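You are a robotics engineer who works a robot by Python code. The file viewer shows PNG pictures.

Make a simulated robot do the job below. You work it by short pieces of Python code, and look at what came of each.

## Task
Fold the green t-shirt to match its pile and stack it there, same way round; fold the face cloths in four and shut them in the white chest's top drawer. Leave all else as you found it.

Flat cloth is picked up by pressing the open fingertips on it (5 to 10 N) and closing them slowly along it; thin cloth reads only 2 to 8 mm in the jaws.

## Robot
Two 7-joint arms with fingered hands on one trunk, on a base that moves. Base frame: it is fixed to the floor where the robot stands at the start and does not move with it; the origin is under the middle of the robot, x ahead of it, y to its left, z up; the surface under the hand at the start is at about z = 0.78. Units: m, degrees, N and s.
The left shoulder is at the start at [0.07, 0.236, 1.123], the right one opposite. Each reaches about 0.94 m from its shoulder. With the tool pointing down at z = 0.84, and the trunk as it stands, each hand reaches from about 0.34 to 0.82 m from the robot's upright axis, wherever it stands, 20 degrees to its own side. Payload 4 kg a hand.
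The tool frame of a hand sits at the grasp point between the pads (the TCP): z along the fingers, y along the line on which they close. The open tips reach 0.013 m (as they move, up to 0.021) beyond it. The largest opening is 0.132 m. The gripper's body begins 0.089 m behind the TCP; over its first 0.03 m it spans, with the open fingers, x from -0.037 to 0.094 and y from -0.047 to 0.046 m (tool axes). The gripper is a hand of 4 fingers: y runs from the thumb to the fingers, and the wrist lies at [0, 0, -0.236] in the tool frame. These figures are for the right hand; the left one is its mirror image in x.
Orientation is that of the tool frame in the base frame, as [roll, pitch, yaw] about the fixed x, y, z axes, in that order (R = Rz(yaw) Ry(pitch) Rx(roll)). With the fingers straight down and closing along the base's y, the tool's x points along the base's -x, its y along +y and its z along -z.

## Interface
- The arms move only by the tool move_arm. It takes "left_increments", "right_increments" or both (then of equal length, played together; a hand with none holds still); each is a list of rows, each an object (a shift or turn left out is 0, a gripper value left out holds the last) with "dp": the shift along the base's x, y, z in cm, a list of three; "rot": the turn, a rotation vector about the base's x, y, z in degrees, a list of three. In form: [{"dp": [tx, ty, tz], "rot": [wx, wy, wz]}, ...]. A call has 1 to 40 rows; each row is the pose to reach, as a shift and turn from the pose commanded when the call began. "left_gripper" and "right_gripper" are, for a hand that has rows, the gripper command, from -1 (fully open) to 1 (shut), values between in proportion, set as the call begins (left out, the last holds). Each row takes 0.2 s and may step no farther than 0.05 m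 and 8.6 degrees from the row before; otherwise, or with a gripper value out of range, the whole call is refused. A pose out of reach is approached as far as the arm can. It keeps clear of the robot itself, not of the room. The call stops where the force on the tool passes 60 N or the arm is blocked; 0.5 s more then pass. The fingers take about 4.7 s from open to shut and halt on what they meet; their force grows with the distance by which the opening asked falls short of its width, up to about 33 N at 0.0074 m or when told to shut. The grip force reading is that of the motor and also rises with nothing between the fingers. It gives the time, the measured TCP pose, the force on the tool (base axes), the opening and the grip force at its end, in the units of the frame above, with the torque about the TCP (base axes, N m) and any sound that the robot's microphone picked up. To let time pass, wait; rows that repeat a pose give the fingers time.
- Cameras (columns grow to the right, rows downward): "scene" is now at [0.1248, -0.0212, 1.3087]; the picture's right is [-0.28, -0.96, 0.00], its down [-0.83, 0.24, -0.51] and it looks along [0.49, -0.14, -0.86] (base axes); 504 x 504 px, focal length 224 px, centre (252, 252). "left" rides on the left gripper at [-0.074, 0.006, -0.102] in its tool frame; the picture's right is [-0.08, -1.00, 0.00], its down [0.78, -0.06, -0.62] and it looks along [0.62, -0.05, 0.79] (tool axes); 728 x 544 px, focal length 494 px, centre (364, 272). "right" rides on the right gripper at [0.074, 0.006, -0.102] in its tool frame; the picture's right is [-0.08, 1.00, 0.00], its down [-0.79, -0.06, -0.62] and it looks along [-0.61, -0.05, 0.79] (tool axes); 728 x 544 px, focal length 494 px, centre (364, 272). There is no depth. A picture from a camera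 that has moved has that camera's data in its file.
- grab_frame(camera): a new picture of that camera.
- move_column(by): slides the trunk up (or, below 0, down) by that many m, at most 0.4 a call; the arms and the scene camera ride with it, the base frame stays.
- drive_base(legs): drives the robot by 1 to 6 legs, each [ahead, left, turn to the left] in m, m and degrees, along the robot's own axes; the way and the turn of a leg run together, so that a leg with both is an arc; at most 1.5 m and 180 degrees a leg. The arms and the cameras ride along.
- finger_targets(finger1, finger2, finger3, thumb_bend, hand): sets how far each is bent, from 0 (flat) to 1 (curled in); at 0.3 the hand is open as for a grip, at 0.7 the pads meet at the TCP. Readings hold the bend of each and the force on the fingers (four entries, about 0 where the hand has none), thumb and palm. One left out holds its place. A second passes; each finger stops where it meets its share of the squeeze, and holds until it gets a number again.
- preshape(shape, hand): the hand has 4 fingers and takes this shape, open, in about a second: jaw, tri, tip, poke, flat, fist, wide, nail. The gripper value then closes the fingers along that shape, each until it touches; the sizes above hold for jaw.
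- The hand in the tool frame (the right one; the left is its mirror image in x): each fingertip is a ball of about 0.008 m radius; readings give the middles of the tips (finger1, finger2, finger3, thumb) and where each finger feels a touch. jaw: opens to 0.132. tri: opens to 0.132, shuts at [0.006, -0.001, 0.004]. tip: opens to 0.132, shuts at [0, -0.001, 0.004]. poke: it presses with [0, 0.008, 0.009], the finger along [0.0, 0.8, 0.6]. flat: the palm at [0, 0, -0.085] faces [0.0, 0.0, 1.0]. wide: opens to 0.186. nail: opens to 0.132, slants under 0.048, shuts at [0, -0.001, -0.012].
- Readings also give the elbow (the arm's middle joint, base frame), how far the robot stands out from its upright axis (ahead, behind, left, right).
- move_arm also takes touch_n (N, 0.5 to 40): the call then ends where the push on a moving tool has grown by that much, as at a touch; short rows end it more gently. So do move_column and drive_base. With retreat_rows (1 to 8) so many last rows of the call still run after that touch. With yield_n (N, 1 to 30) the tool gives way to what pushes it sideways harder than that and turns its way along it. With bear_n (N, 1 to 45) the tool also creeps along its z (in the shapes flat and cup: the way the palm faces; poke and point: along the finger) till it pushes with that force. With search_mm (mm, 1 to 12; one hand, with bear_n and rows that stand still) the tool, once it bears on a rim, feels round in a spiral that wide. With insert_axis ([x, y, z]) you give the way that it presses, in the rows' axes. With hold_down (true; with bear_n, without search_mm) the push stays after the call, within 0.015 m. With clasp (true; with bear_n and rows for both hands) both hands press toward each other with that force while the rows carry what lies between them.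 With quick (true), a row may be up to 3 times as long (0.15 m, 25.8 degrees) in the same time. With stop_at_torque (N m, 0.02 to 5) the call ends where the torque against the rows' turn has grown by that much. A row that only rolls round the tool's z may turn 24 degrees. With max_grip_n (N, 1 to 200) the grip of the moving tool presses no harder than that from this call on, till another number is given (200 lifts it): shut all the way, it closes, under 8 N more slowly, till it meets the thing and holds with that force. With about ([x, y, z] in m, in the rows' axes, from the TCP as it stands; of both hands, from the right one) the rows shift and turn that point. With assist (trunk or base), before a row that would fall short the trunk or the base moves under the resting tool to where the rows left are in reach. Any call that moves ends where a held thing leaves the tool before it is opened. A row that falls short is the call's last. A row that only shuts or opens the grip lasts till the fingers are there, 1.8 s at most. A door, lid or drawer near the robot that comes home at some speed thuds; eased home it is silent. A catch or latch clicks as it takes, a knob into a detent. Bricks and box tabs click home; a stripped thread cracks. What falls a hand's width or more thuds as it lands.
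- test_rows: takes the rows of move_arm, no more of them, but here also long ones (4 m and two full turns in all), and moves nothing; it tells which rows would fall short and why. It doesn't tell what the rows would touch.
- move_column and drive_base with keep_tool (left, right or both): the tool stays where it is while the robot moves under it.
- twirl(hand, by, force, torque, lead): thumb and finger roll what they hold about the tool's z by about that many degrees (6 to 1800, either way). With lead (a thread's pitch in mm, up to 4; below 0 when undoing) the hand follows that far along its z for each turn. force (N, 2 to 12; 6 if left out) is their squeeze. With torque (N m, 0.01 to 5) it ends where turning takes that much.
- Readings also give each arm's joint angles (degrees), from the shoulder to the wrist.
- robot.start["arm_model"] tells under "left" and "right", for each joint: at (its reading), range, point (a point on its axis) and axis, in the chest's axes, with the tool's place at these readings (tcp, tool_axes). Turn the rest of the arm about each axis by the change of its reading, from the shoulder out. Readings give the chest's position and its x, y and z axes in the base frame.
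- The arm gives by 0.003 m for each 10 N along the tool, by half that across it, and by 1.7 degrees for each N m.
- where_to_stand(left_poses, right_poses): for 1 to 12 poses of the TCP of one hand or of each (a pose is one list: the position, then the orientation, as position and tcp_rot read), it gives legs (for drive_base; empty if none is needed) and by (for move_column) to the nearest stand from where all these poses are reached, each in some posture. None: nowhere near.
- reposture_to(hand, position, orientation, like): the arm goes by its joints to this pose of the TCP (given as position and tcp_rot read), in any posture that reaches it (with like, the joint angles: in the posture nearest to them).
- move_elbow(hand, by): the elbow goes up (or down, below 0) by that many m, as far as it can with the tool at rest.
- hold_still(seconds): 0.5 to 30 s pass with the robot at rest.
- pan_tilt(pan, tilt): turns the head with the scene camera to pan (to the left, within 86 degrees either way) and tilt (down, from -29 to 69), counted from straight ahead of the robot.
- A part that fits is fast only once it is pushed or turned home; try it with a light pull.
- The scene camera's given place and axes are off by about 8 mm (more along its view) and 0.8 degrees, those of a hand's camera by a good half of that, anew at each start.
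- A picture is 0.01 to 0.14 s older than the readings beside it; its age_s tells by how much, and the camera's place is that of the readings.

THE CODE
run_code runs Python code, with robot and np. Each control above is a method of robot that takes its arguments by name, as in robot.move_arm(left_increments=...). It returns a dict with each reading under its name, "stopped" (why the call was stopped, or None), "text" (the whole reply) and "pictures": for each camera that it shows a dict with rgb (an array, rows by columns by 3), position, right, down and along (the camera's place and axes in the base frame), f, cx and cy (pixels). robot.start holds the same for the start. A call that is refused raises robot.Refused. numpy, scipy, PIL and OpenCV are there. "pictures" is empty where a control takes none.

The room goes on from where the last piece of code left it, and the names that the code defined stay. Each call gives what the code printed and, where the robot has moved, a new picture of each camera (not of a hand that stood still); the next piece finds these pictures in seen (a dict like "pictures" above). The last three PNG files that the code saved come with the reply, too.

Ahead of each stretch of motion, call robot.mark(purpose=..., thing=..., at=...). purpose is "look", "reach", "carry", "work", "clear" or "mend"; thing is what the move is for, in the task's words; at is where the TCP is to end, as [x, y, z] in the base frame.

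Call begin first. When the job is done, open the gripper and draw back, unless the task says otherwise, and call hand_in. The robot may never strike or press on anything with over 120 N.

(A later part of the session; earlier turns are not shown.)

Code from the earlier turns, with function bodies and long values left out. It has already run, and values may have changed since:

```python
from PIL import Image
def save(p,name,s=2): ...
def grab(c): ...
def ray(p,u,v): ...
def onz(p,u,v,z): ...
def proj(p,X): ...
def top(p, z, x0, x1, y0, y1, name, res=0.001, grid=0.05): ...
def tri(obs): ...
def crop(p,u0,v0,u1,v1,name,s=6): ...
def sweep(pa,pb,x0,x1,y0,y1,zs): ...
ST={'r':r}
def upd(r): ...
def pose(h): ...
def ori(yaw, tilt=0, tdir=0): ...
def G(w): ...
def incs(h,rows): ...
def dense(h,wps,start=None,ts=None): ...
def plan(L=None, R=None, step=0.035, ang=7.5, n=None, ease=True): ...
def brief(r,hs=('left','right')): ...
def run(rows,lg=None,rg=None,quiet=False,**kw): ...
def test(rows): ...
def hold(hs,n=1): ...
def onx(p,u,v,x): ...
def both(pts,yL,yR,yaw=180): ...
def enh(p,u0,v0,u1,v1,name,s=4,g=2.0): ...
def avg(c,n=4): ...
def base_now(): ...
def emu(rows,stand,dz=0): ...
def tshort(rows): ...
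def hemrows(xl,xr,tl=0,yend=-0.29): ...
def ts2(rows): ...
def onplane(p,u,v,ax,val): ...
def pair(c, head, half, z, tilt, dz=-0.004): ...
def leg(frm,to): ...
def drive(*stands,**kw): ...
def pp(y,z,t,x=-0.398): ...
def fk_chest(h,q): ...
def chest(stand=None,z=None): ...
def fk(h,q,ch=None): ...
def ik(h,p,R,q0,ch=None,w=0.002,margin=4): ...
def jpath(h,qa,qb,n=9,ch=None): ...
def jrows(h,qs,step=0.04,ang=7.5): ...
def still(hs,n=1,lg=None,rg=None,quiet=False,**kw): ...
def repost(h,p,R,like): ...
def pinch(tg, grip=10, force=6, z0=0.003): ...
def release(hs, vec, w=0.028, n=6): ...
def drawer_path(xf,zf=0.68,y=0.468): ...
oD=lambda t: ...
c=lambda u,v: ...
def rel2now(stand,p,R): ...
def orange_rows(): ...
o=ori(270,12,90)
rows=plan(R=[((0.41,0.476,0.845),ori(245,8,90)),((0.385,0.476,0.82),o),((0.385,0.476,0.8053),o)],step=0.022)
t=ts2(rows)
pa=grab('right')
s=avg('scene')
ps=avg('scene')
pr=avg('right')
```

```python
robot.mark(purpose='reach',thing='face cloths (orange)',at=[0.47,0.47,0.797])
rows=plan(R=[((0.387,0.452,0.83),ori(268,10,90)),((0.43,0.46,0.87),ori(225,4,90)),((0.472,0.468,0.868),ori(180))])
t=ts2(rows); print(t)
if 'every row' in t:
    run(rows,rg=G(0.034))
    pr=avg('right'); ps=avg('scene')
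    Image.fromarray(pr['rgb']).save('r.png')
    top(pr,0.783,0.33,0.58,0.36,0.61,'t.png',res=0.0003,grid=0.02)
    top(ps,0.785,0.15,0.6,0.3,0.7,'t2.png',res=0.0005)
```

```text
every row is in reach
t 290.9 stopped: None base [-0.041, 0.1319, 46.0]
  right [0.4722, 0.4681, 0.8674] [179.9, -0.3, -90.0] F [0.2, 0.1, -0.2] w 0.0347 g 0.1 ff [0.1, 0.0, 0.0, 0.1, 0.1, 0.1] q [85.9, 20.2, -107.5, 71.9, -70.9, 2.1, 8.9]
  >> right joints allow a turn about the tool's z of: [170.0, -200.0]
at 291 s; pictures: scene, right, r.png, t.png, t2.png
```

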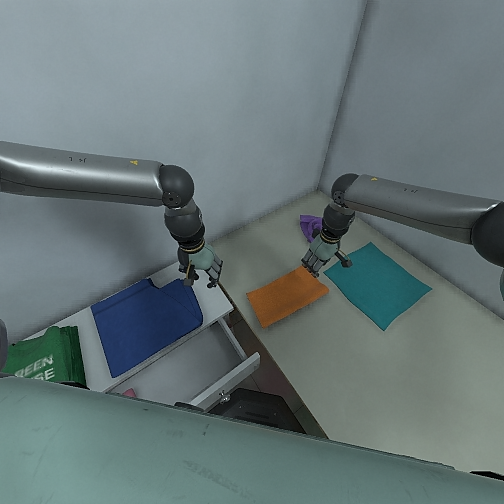

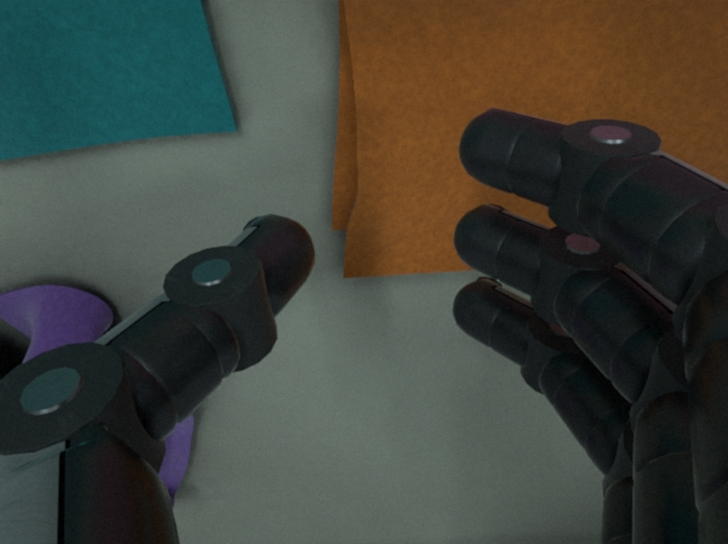

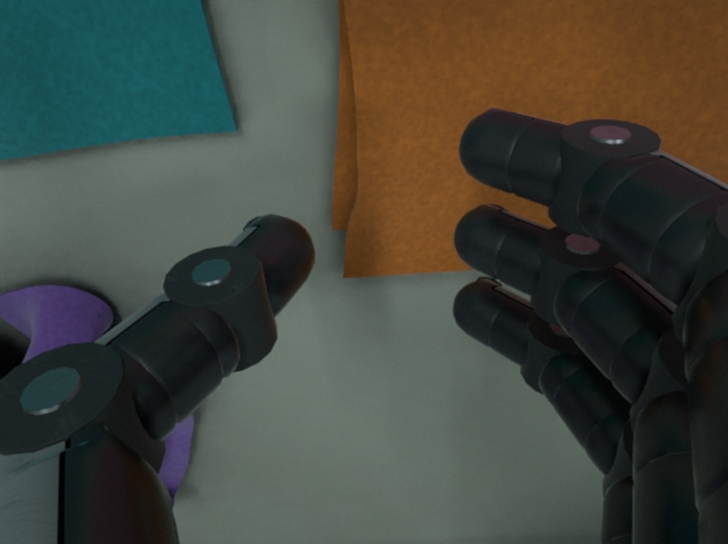

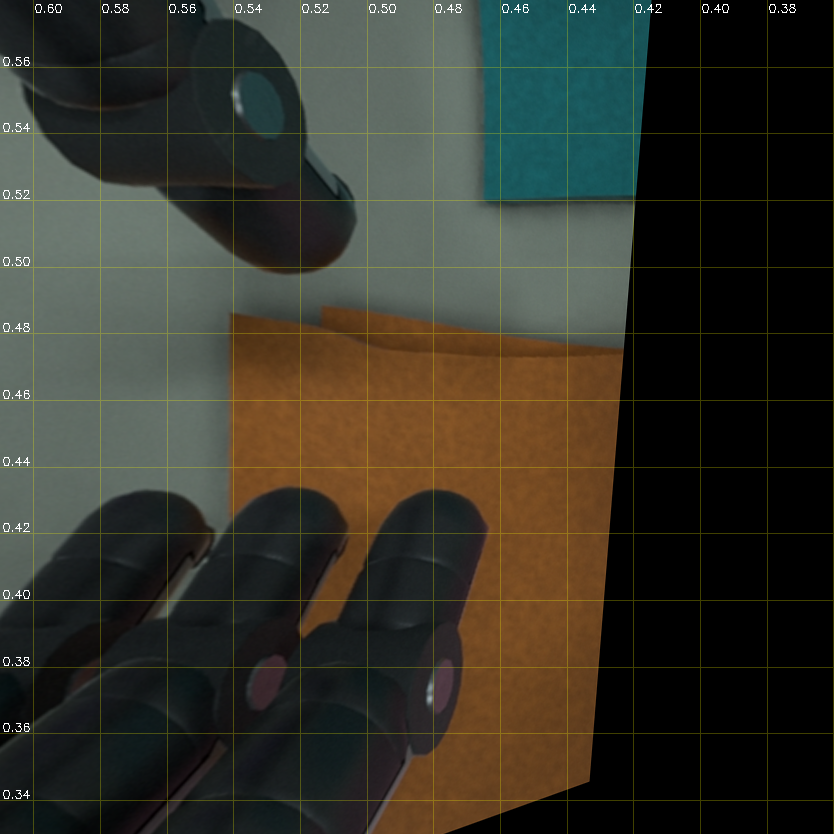

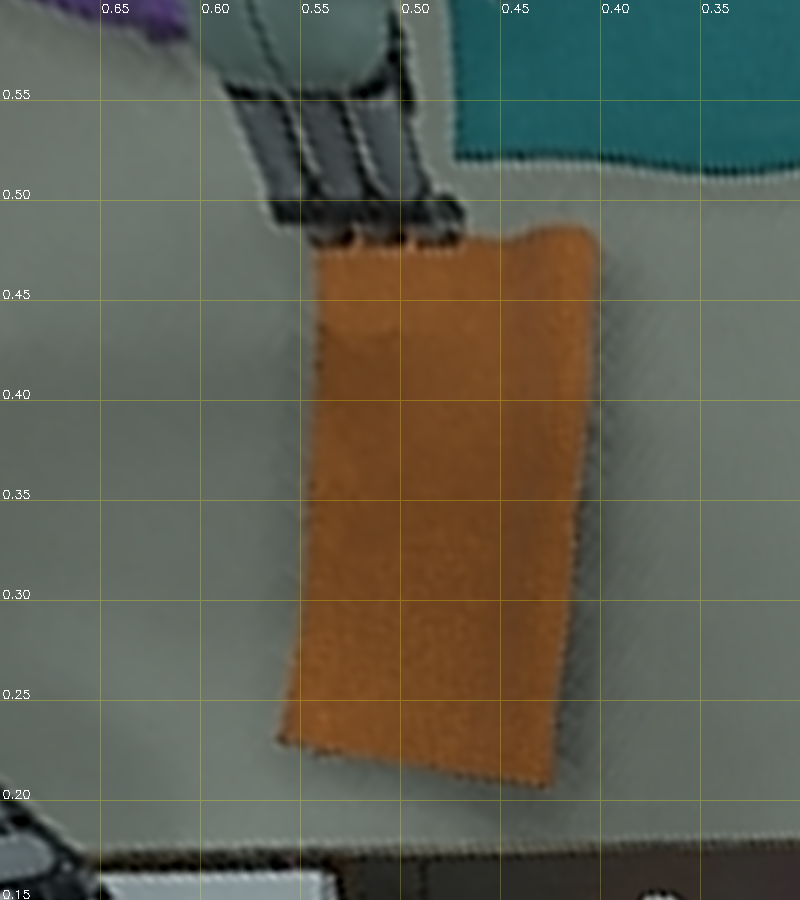

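```python
pl=avg('left'); Image.fromarray(pl['rgb']).save('l.png')
top(pl,0.787,0.17,0.52,0.36,0.66,'t.png',res=0.0004,grid=0.02)
print(pl['position'],pl['along'])
```

```text
[0.077  0.5401 1.0522] [ 0.3608  0.4982 -0.7884]
at 291 s; pictures: l.png, t.png
```

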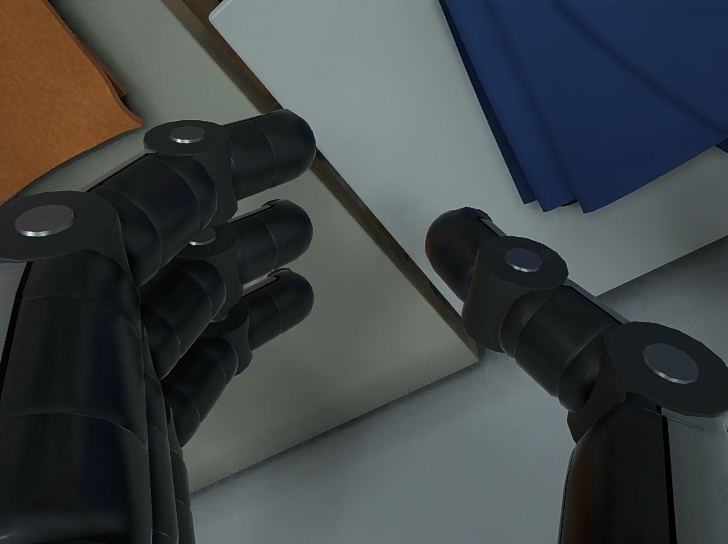

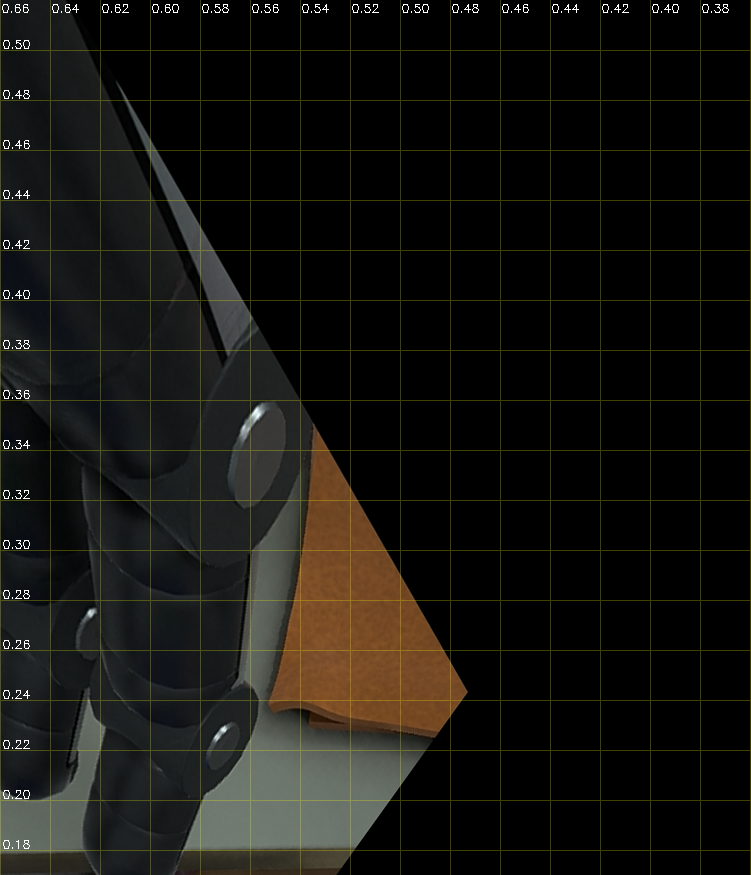

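```python
robot.mark(purpose='mend',thing='face cloths (orange)',at=[0.365,0.533,0.796])
rows=plan(R=[((0.365,0.532,0.86),ori(267))],ang=8.2)
t=ts2(rows); print(t)
if 'every row' in t:
    run(rows,rg=G(0.022))
    pr=avg('right')
    top(pr,0.783,0.20,0.45,0.42,0.64,'t.png',res=0.0003,grid=0.02)
    print(ST['r']['right_fingertips'])
```

```text
every row is in reach
t 294.5 stopped: None base [-0.041, 0.1319, 46.0]
  right [0.3641, 0.532, 0.86] [179.7, 0.0, -2.7] F [0.0, 0.0, -0.2] w 0.0238 g 0.1 ff [0.0, 0.0, 0.1, 0.0, 0.1, 0.1] q [92.1, 2.7, -121.7, 71.7, -60.4, 11.5, -59.6]
  >> right joints allow a turn about the tool's z of: [250.0, -130.0]
[[0.0227, 0.0201, 0.0046], [0.0005, 0.0191, 0.0052], [-0.0225, 0.0192, 0.0051], [0.0005, -0.0212, 0.0041]]
at 295 s; pictures: scene, right, t.png
```

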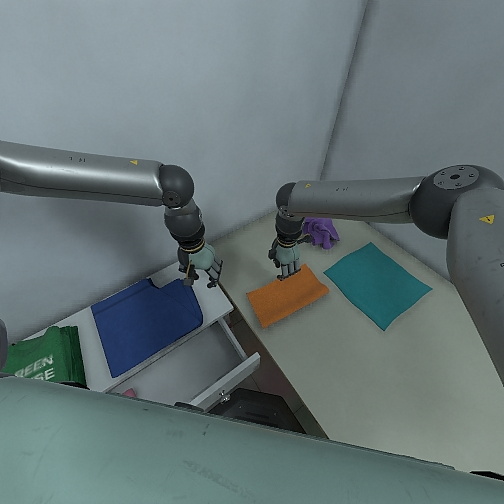

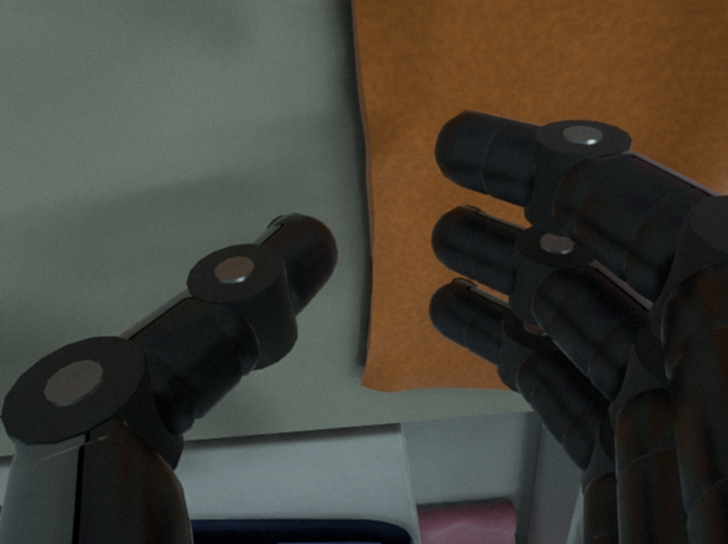

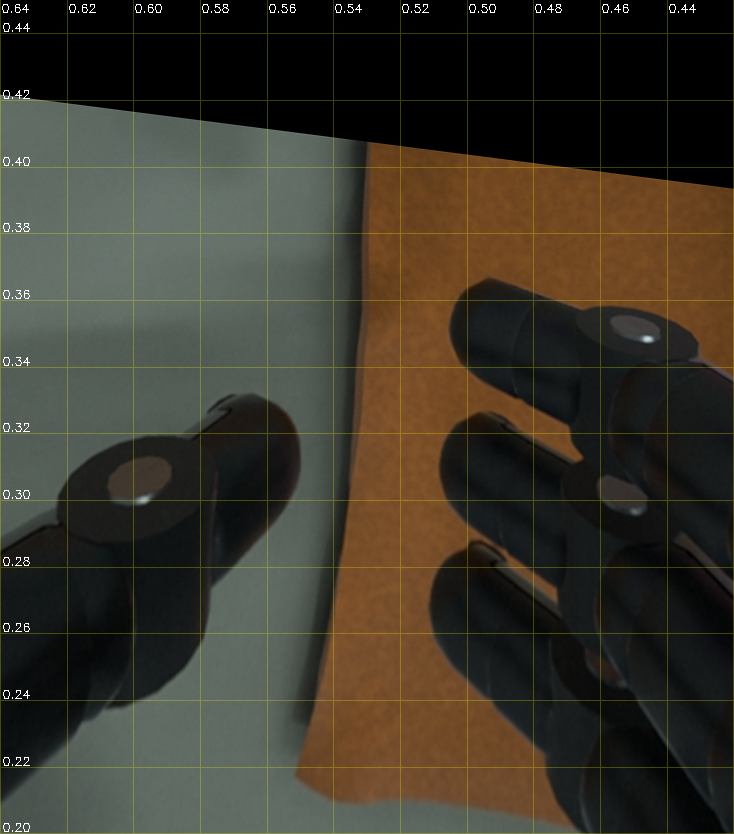

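```python
robot.mark(purpose='reach',thing='face cloths (orange)',at=[0.462,0.464,0.795])
o=ori(175)
rows=plan(R=[((0.43,0.485,0.855),ori(205)),((0.462,0.464,0.825),o),((0.462,0.464,0.7975),o)],ang=8.2,step=0.025)
t=ts2(rows); print(t)
if 'every row' in t:
    run(rows,rg=G(0.04))
    pr=avg('right'); Image.fromarray(pr['rgb']).save('r.png')
    print(ST['r']['right_fingertips'])
```

```text
every row is in reach
t 297.8 stopped: None base [-0.041, 0.1319, 46.0]
  right [0.4627, 0.4633, 0.7992] [-179.9, 0.1, -95.2] F [-0.1, 0.3, 1.8] w 0.0413 g 0.1 ff [0.0, 0.0, 0.0, 0.0, 0.0, 0.0] q [78.6, 18.3, -108.3, 67.0, -65.5, -2.0, 11.5]
  >> right joints allow a turn about the tool's z of: [170.0, -200.0]
[[0.0229, 0.0277, 0.0053], [0.0004, 0.0287, 0.0049], [-0.023, 0.0286, 0.0054], [0.0003, -0.0302, 0.0031]]
at 298 s; pictures: scene, right, r.png
```

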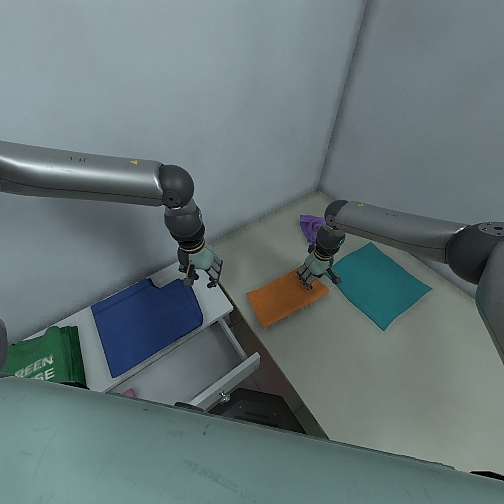

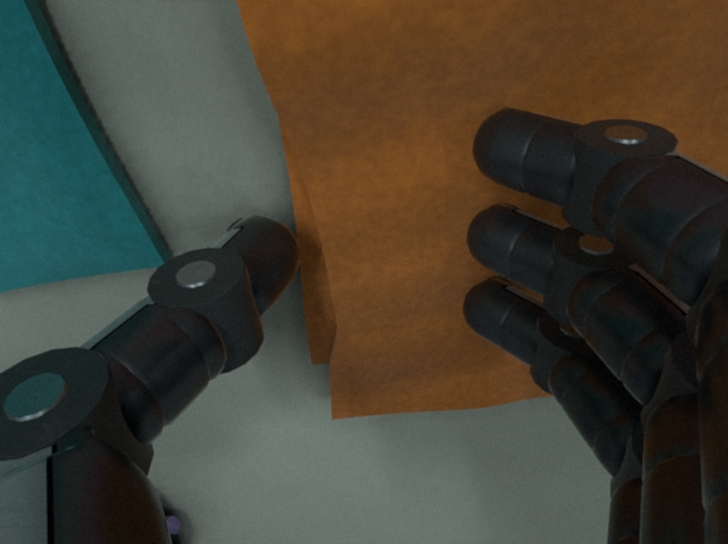

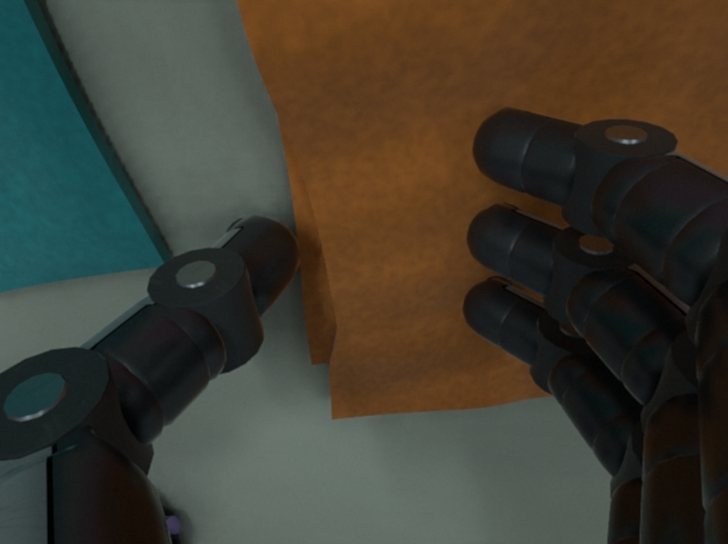

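```python
o=ori(175,7,175)
run({'right':[((0.4625,0.4635,0.797),ori(175,4,175)),((0.4625,0.4635,0.7955),o)]},quiet=True)
r=still(('right',),4,bear_n=6)
r=still(('right',),1,rg=1,bear_n=6,max_grip_n=10)
print(r['right_fingertips'])
```

```text
t 299.6 stopped: None base [-0.041, 0.1319, 46.0]
  right [0.4637, 0.4634, 0.7963] [173.5, 0.1, -94.9] F [1.7, -0.6, 6.2] w 0.0396 g 0.0 ff [0.1, 0.0, 0.0, 0.0, 4.8, 0.0] q [77.6, 18.6, -107.3, 61.5, -64.9, 5.7, 5.8]
  >> right joints allow a turn about the tool's z of: [180.0, -200.0]
t 302.0 stopped: None base [-0.041, 0.1319, 46.0]
  right [0.4613, 0.4648, 0.797] [172.9, 0.2, -94.8] F [-3.3, 0.5, 6.1] w 0.0 g 9.8 ff [0.0, 0.0, 0.0, 0.1, 0.1, 0.0] q [77.5, 18.5, -107.1, 61.3, -64.9, 6.3, 5.5]
  >> right joints allow a turn about the tool's z of: [180.0, -200.0]
[[0.0225, 0.0095, 0.0063], [-0.0002, 0.0139, 0.0054], [-0.0232, 0.0084, 0.0059], [0.0004, -0.0102, 0.0038]]
at 302 s; pictures: scene, right
```

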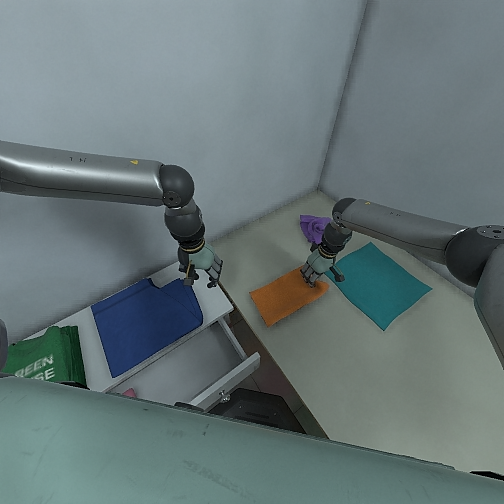

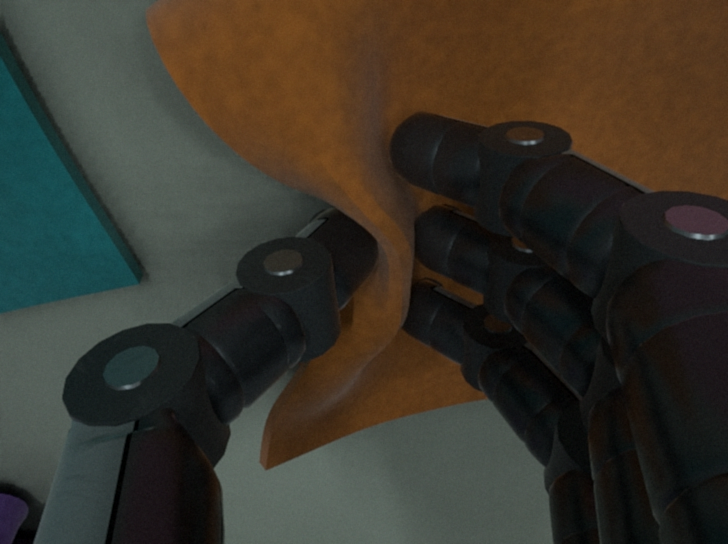

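```python
pr=avg('right'); enh(pr,200,130,480,490,'r.png',3,1.8)
pl=avg('left'); top(pl,0.787,0.17,0.40,0.44,0.62,'t.png',res=0.0003,grid=0.02)
ps=avg('scene'); top(ps,0.785,0.15,0.6,0.3,0.7,'t2.png',res=0.0005)
```

```text
at 302 s; pictures: r.png, t.png, t2.png
```

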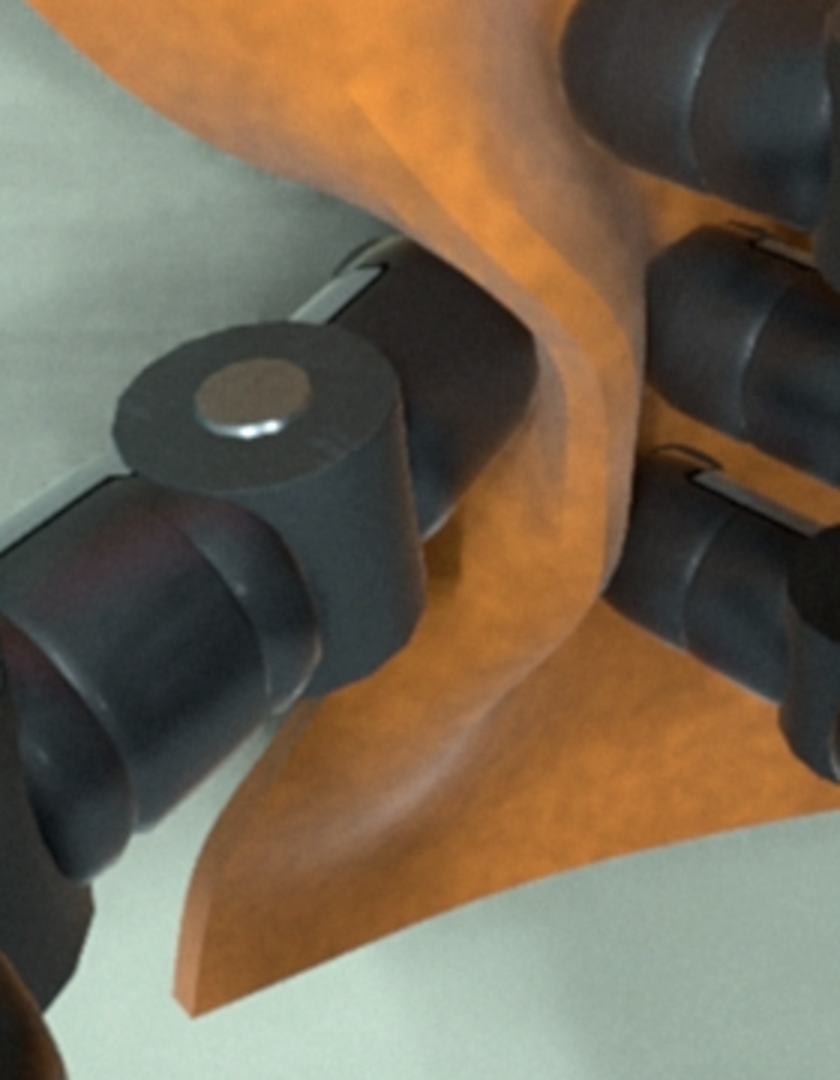

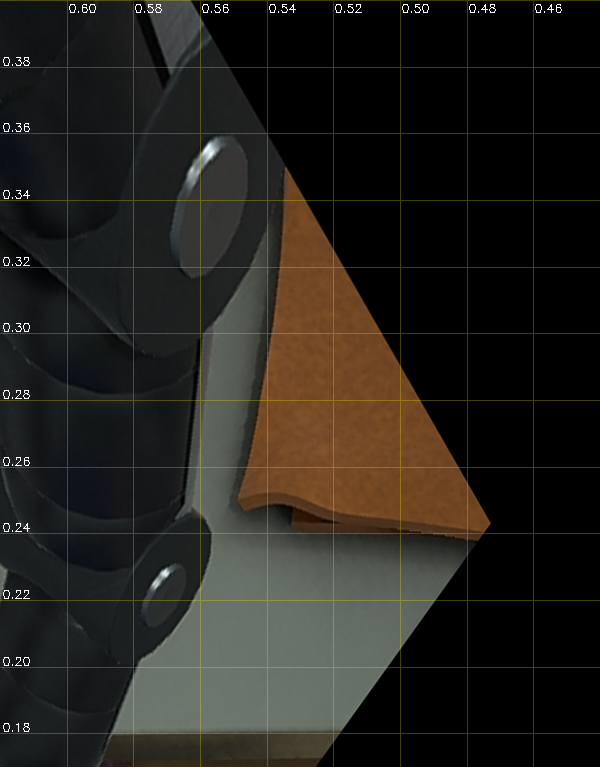

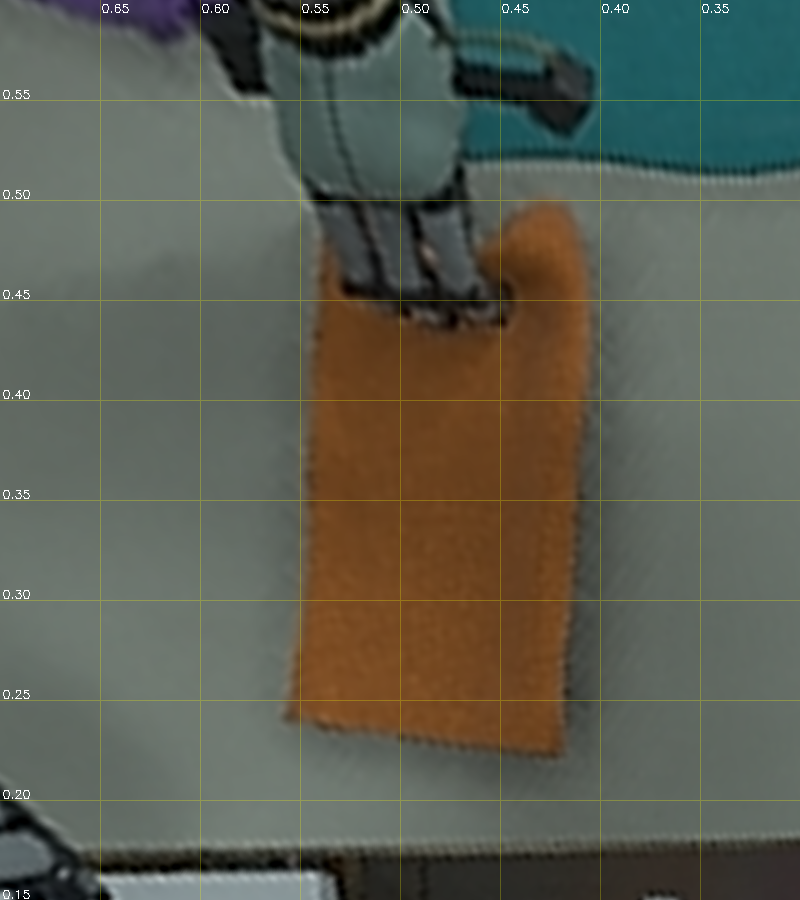

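```python
robot.mark(purpose='work',thing='face cloths (orange)',at=[0.25,0.48,0.81])
p0=pose('right')[0]; u=np.array([np.cos(np.radians(175.5)),np.sin(np.radians(175.5)),0])
def P(s,z): q=p0+u*s; q[2]=z; return q
W=[(P(0.008,0.83),ori(175,4,175)),(P(0.045,0.875),ori(175)),(P(0.11,0.895),ori(175,8,355)),(P(0.165,0.875),ori(175,16,355)),(P(0.19,0.848),ori(175,20,355))]
rows=plan(R=W,step=0.02); t=ts2(rows); print(t)
if 'every row' in t:
    run(rows)
    pr=avg('right'); pl=avg('left'); ps=avg('scene')
    top(pl,0.787,0.17,0.40,0.44,0.62,'t.png',res=0.0003,grid=0.02)
    top(ps,0.785,0.15,0.6,0.3,0.7,'t2.png',res=0.0005)
```

```text
every row is in reach
t 305.5 stopped: None base [-0.041, 0.1319, 46.0]
  right [0.2729, 0.4789, 0.8456] [-159.6, -0.4, -95.2] F [0.2, -0.1, 0.0] w 0.0 g 10.6 ff [0.0, 0.0, 0.0, 0.1, 0.0, 0.0] q [91.5, -11.9, -123.5, 87.0, -74.2, -6.6, 61.3]
  >> right joints allow a turn about the tool's z of: [110.0, -120.0]
at 305 s; pictures: scene, right, t.png, t2.png
```

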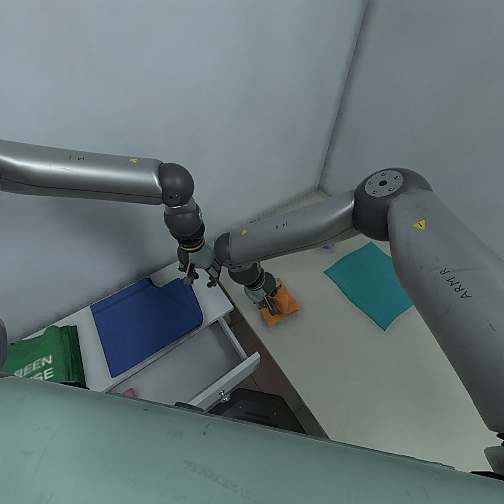

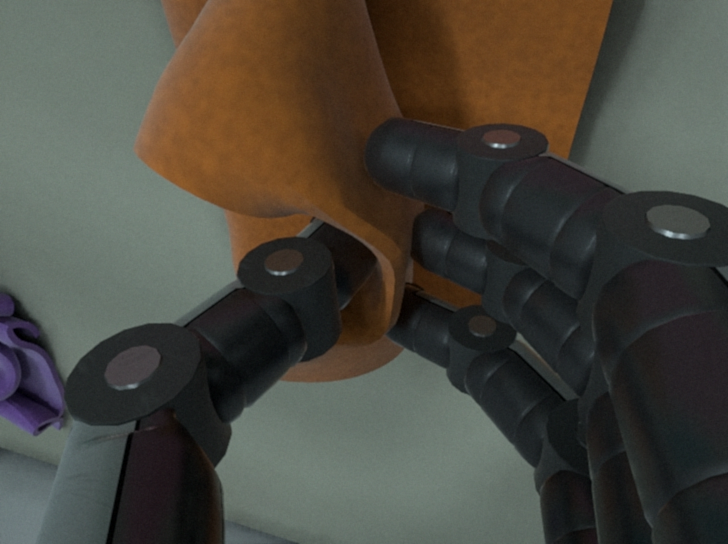

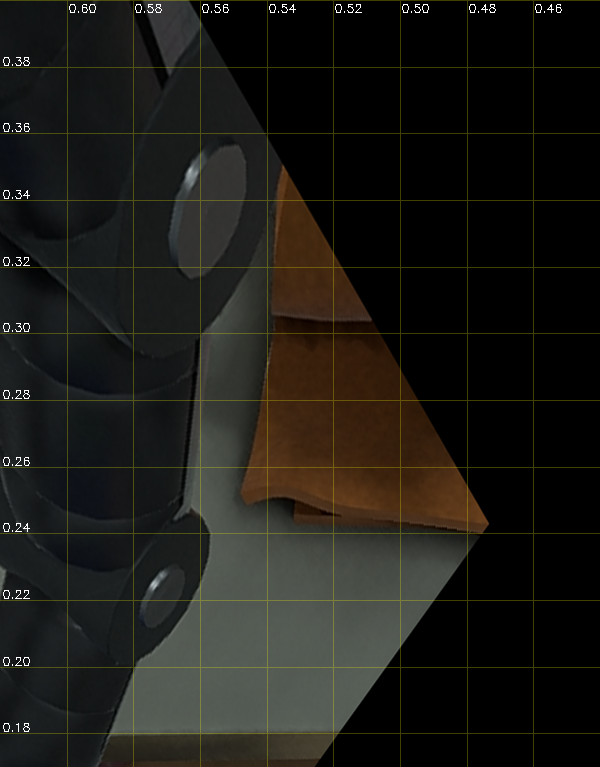

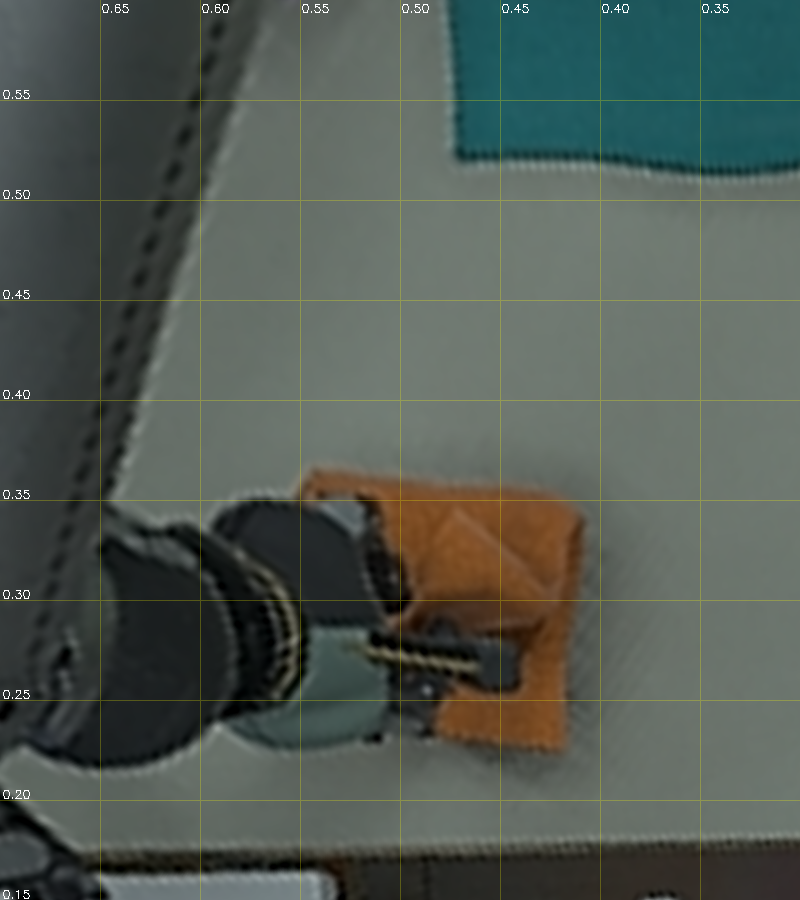

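```python
for uv in [(612,0),(590,90),(574,150),(165,5),(232,250)]:
    print(uv,onz(pr,*uv,0.785).round(4),onz(pr,*uv,0.795).round(4))
enh(pr,100,0,660,420,'r.png',2,1.7)
enh(pl,0,0,240,220,'l.png',4,1.7)
```

```text
(612, 0) [0.2186 0.4366 0.785 ] [0.219  0.4348 0.795 ]
(590, 90) [0.2216 0.4589 0.785 ] [0.2218 0.4557 0.795 ]
(574, 150) [0.2244 0.4769 0.785 ] [0.2244 0.4725 0.795 ]
(165, 5) [0.3583 0.4229 0.785 ] [0.3496 0.422  0.795 ]
(232, 250) [0.3695 0.5256 0.785 ] [0.3601 0.518  0.795 ]
at 305 s; pictures: r.png, l.png
```

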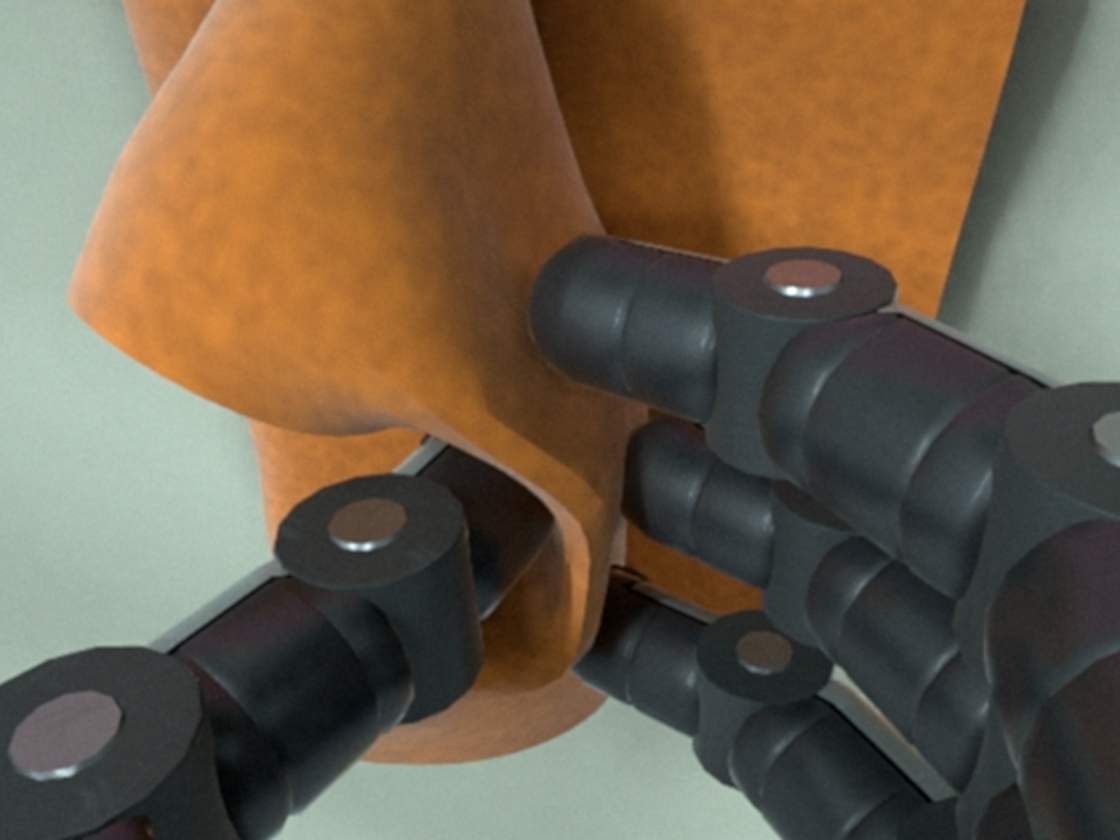

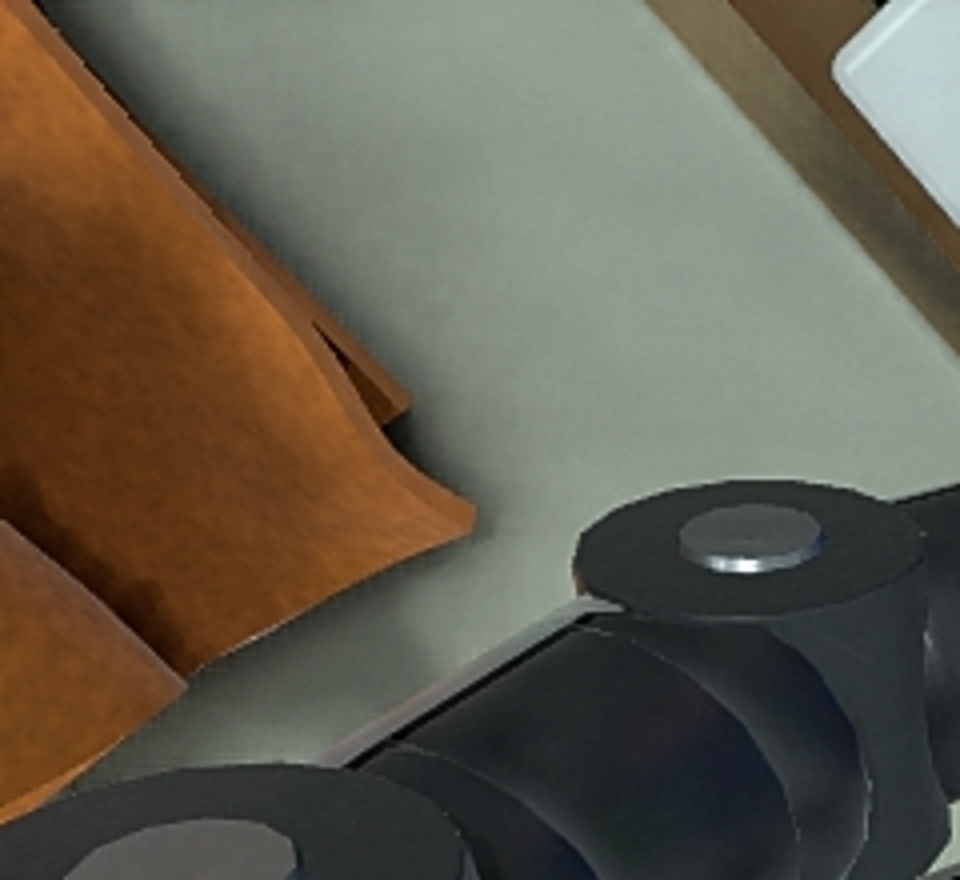

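```python
for tl in (38,33,28):
    W=[((0.256,0.480,0.828),ori(175,(20+tl)/2,355)),((0.245,0.481,0.813),ori(175,tl,355))]
    rows=plan(R=W,step=0.012); t=ts2(rows); print(tl,t)
print(ST['r']['left_elbow'] if 'left_elbow' in ST['r'] else list(ST['r'].keys()))
am=robot.start['arm_model']['right']
print(type(am)); print({k:(v if k!='joints' else [j['range'] for j in v]) for k,v in am.items()} if isinstance(am,dict) else am)
```

```text
38 right hand would fall short: row 4, 5, 6 (row 4: the arm would meet the other arm; short by 0.006 m and 3.0 degrees
33 right hand would fall short: row 5, 6 (row 5: the arm would meet the other arm; short by 0.007 m and 2.0 degrees
28 every row is in reach
[-0.136, 0.6908, 1.3491]
<class 'dict'>
{'at': [140.57, 42.39, -134.98, 99.31, -78.38, 33.2, 45.65], 'range': [[-66.0, 170.0], [-23.0, 147.0], [-147.0, 147.0], [2.0, 144.0], [-84.0, 84.0], [-115.0, 115.0], [-172.0, 172.0]], 'point': [[0.0661, -0.1614, 0.0006], [0.0661, -0.2347, 0.0007], [0.1147, -0.3049, 0.0604], [0.255, -0.4523, 0.1972], [0.4873, -0.2955, 0.167], [0.5184, -0.3258, 0.1016], [0.5185, -0.3261, 0.0466]], 'axis': [[0.0, -1.0, 0.0007], [0.7747, -0.0005, -0.6324], [0.4671, -0.6737, 0.5727], [-0.2467, 0.5226, 0.8161], [0.5983, -0.5803, 0.5525], [0.697, 0.717, -0.0016], [0.0032, -0.0054, -1.0]], 'slides': [False, False, False, False, False, False, False], 'tcp': [0.5191, -0.3271, -0.1348], 'tool_axes': [[-1.0, -0.0028, -0.0031], [-0.0028, 1.0, -0.0054], [0.0032, -0.0054, -1.0]]}
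at 305 s; pictures: scene
```

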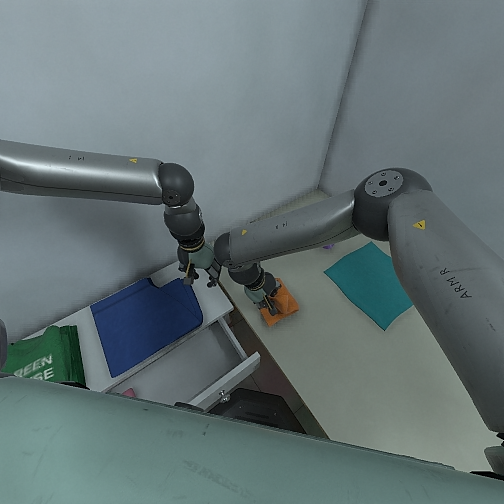

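```python
W=[((0.256,0.480,0.828),ori(175,28,355)),((0.245,0.481,0.814),ori(175,36,355))]
L=[((0.11,0.64,0.955),ori(330)),((0.10,0.675,0.96),ori(340))]
rows=plan(L=L,R=W,step=0.02); t=ts2(rows); print(t)
if 'every row' in t:
    run(rows)
    pr=avg('right'); ps=avg('scene')
    enh(pr,100,0,660,420,'r.png',2,1.7)
    top(ps,0.79,0.15,0.45,0.35,0.65,'t2.png',res=0.0004)
```

```text
right hand would fall short: row 5, 6 (row 5: joint 2, 5 at its end (1 is at the shoulder); short by 0.006 m and 3.0 degrees
at 305 s; pictures: scene
```

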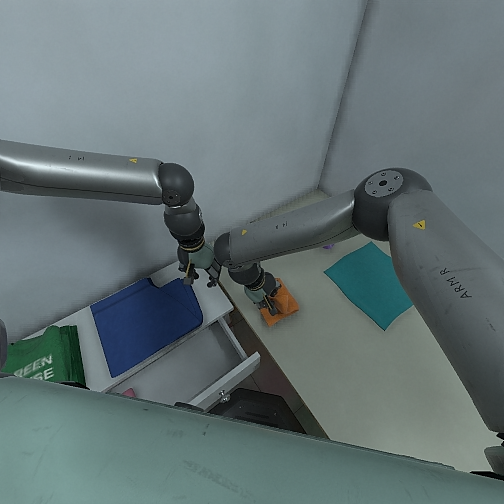

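```python
W=[((0.256,0.480,0.828),ori(175,24,355)),((0.245,0.481,0.813),ori(175,27,355))]
L=[((0.118,0.615,0.952),ori(327)),((0.115,0.635,0.955),ori(335))]
rows=plan(L=L,R=W,step=0.012); t=ts2(rows); print(t)
if 'every row' in t:
    run(rows)
    pr=avg('right'); ps=avg('scene')
    enh(pr,100,0,660,420,'r.png',2,1.7)
    top(ps,0.79,0.15,0.45,0.35,0.65,'t2.png',res=0.0004)
```

```text
every row is in reach
t 307.1 stopped: None base [-0.041, 0.1319, 46.0]
  left [0.1156, 0.6346, 0.955] [179.9, 0.2, 64.8] F [0.2, 0.3, -0.5] w 0.0274 g 0.1 ff [0.0, 0.0, 0.0, 0.1, 0.0, 0.0] q [104.6, 44.9, -116.8, 114.4, -70.9, 2.7, 86.0]
  right [0.2455, 0.481, 0.8132] [-153.1, 0.2, -94.7] F [0.6, -0.3, 0.6] w 0.0 g 10.3 ff [0.1, 0.0, 0.0, 0.1, 0.0, 0.0] q [85.4, -21.9, -128.5, 78.5, -77.2, -9.6, 65.3]
  >> left joints allow a turn about the tool's z of: [260.0, 0.0]
  >> right joints allow a turn about the tool's z of: [110.0, -230.0]
at 307 s; pictures: scene, right, left, r.png, t2.png
```

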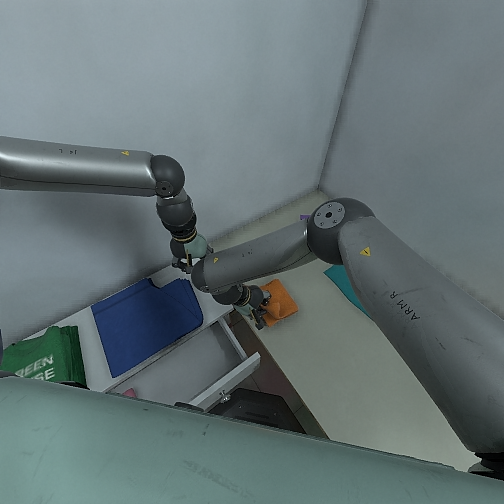

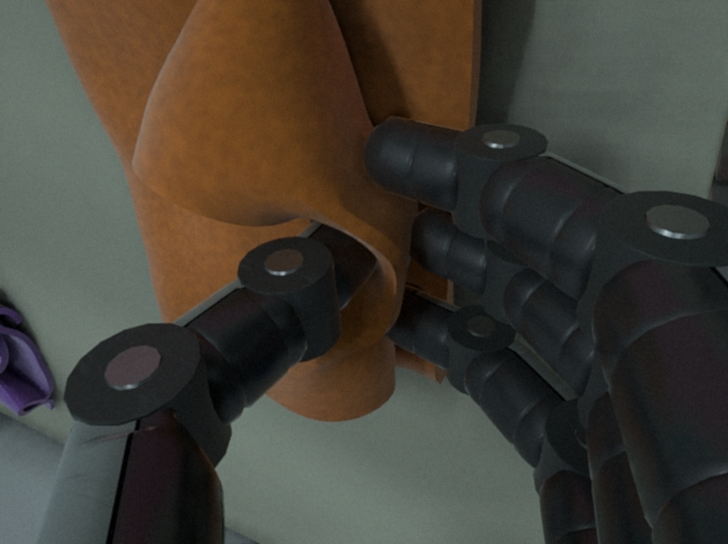

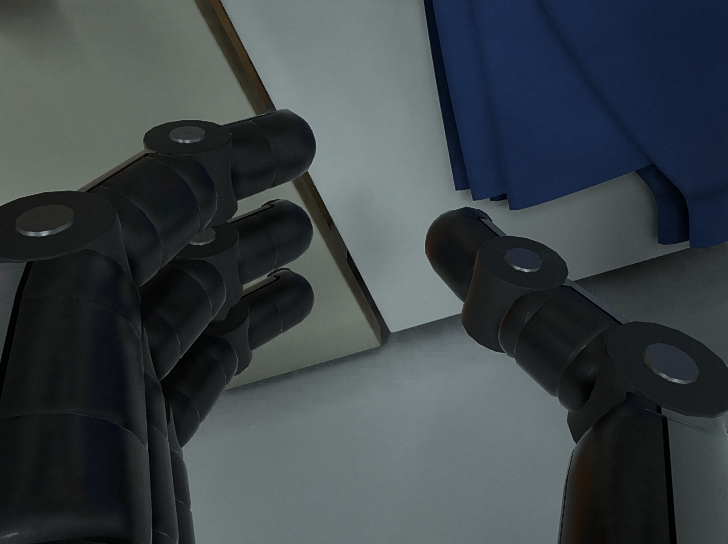

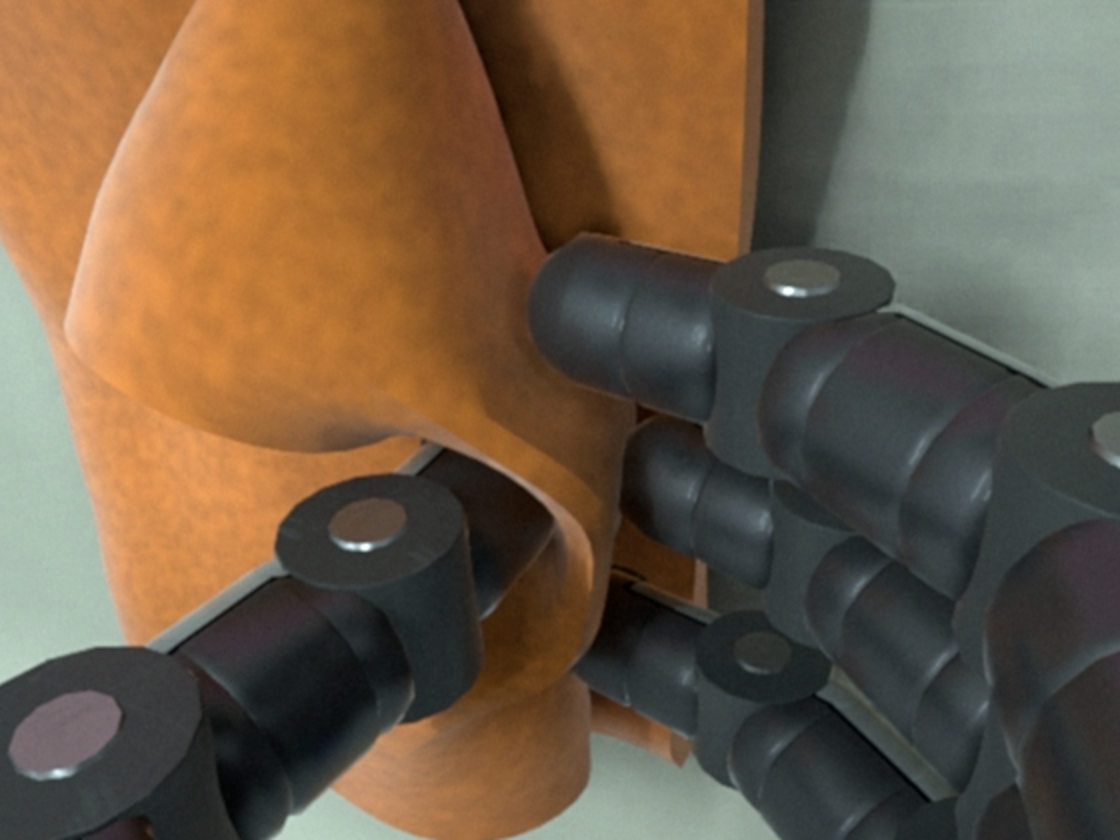

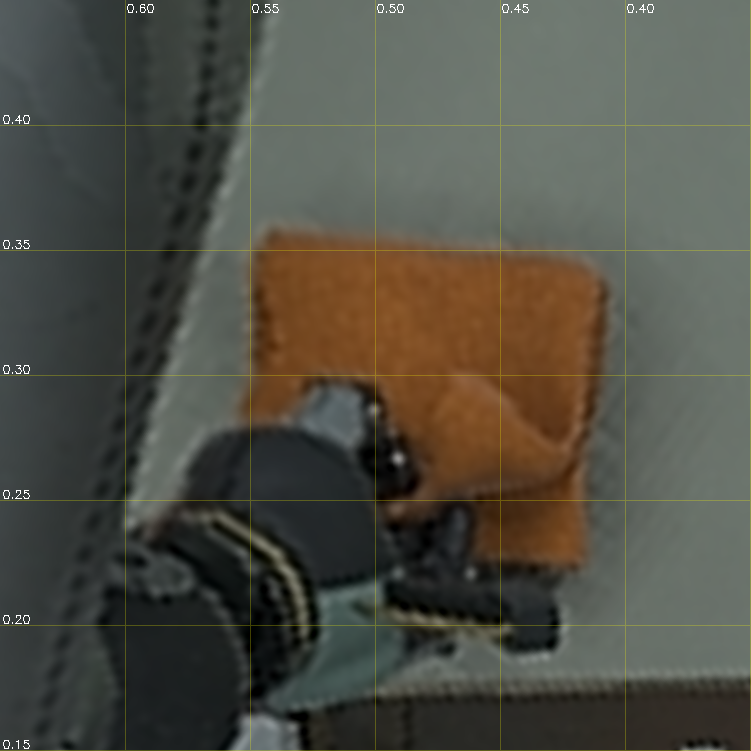

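```python
robot.mark(purpose='clear',thing='face cloths (orange)',at=[0.225,0.483,0.83])
p0=pose('right')[0]
rows={'right':[(p0+u*0.014*(i+1)/6+[0,0,0.002*(i+1)/6],ori(175,27-7*(i+1)/6,355)) for i in range(6)]}
t=ts2(rows); print(t)
if 'every row' in t:
    run(rows,rg=G(0.028))
    pr=avg('right'); ps=avg('scene')
    top(ps,0.79,0.15,0.45,0.35,0.65,'t2.png',res=0.0004)
```

```text
every row is in reach
t 308.8 stopped: None base [-0.041, 0.1319, 46.0]
  right [0.2307, 0.4816, 0.8147] [-160.0, 0.1, -95.2] F [0.2, 0.1, -0.3] w 0.0234 g 3.2 ff [0.0, 0.0, 0.1, 0.0, 0.2, 0.1] q [86.2, -17.5, -125.0, 81.9, -73.7, -8.5, 63.5]
  >> right joints allow a turn about the tool's z of: [110.0, -240.0]
at 309 s; pictures: scene, right, t2.png
```

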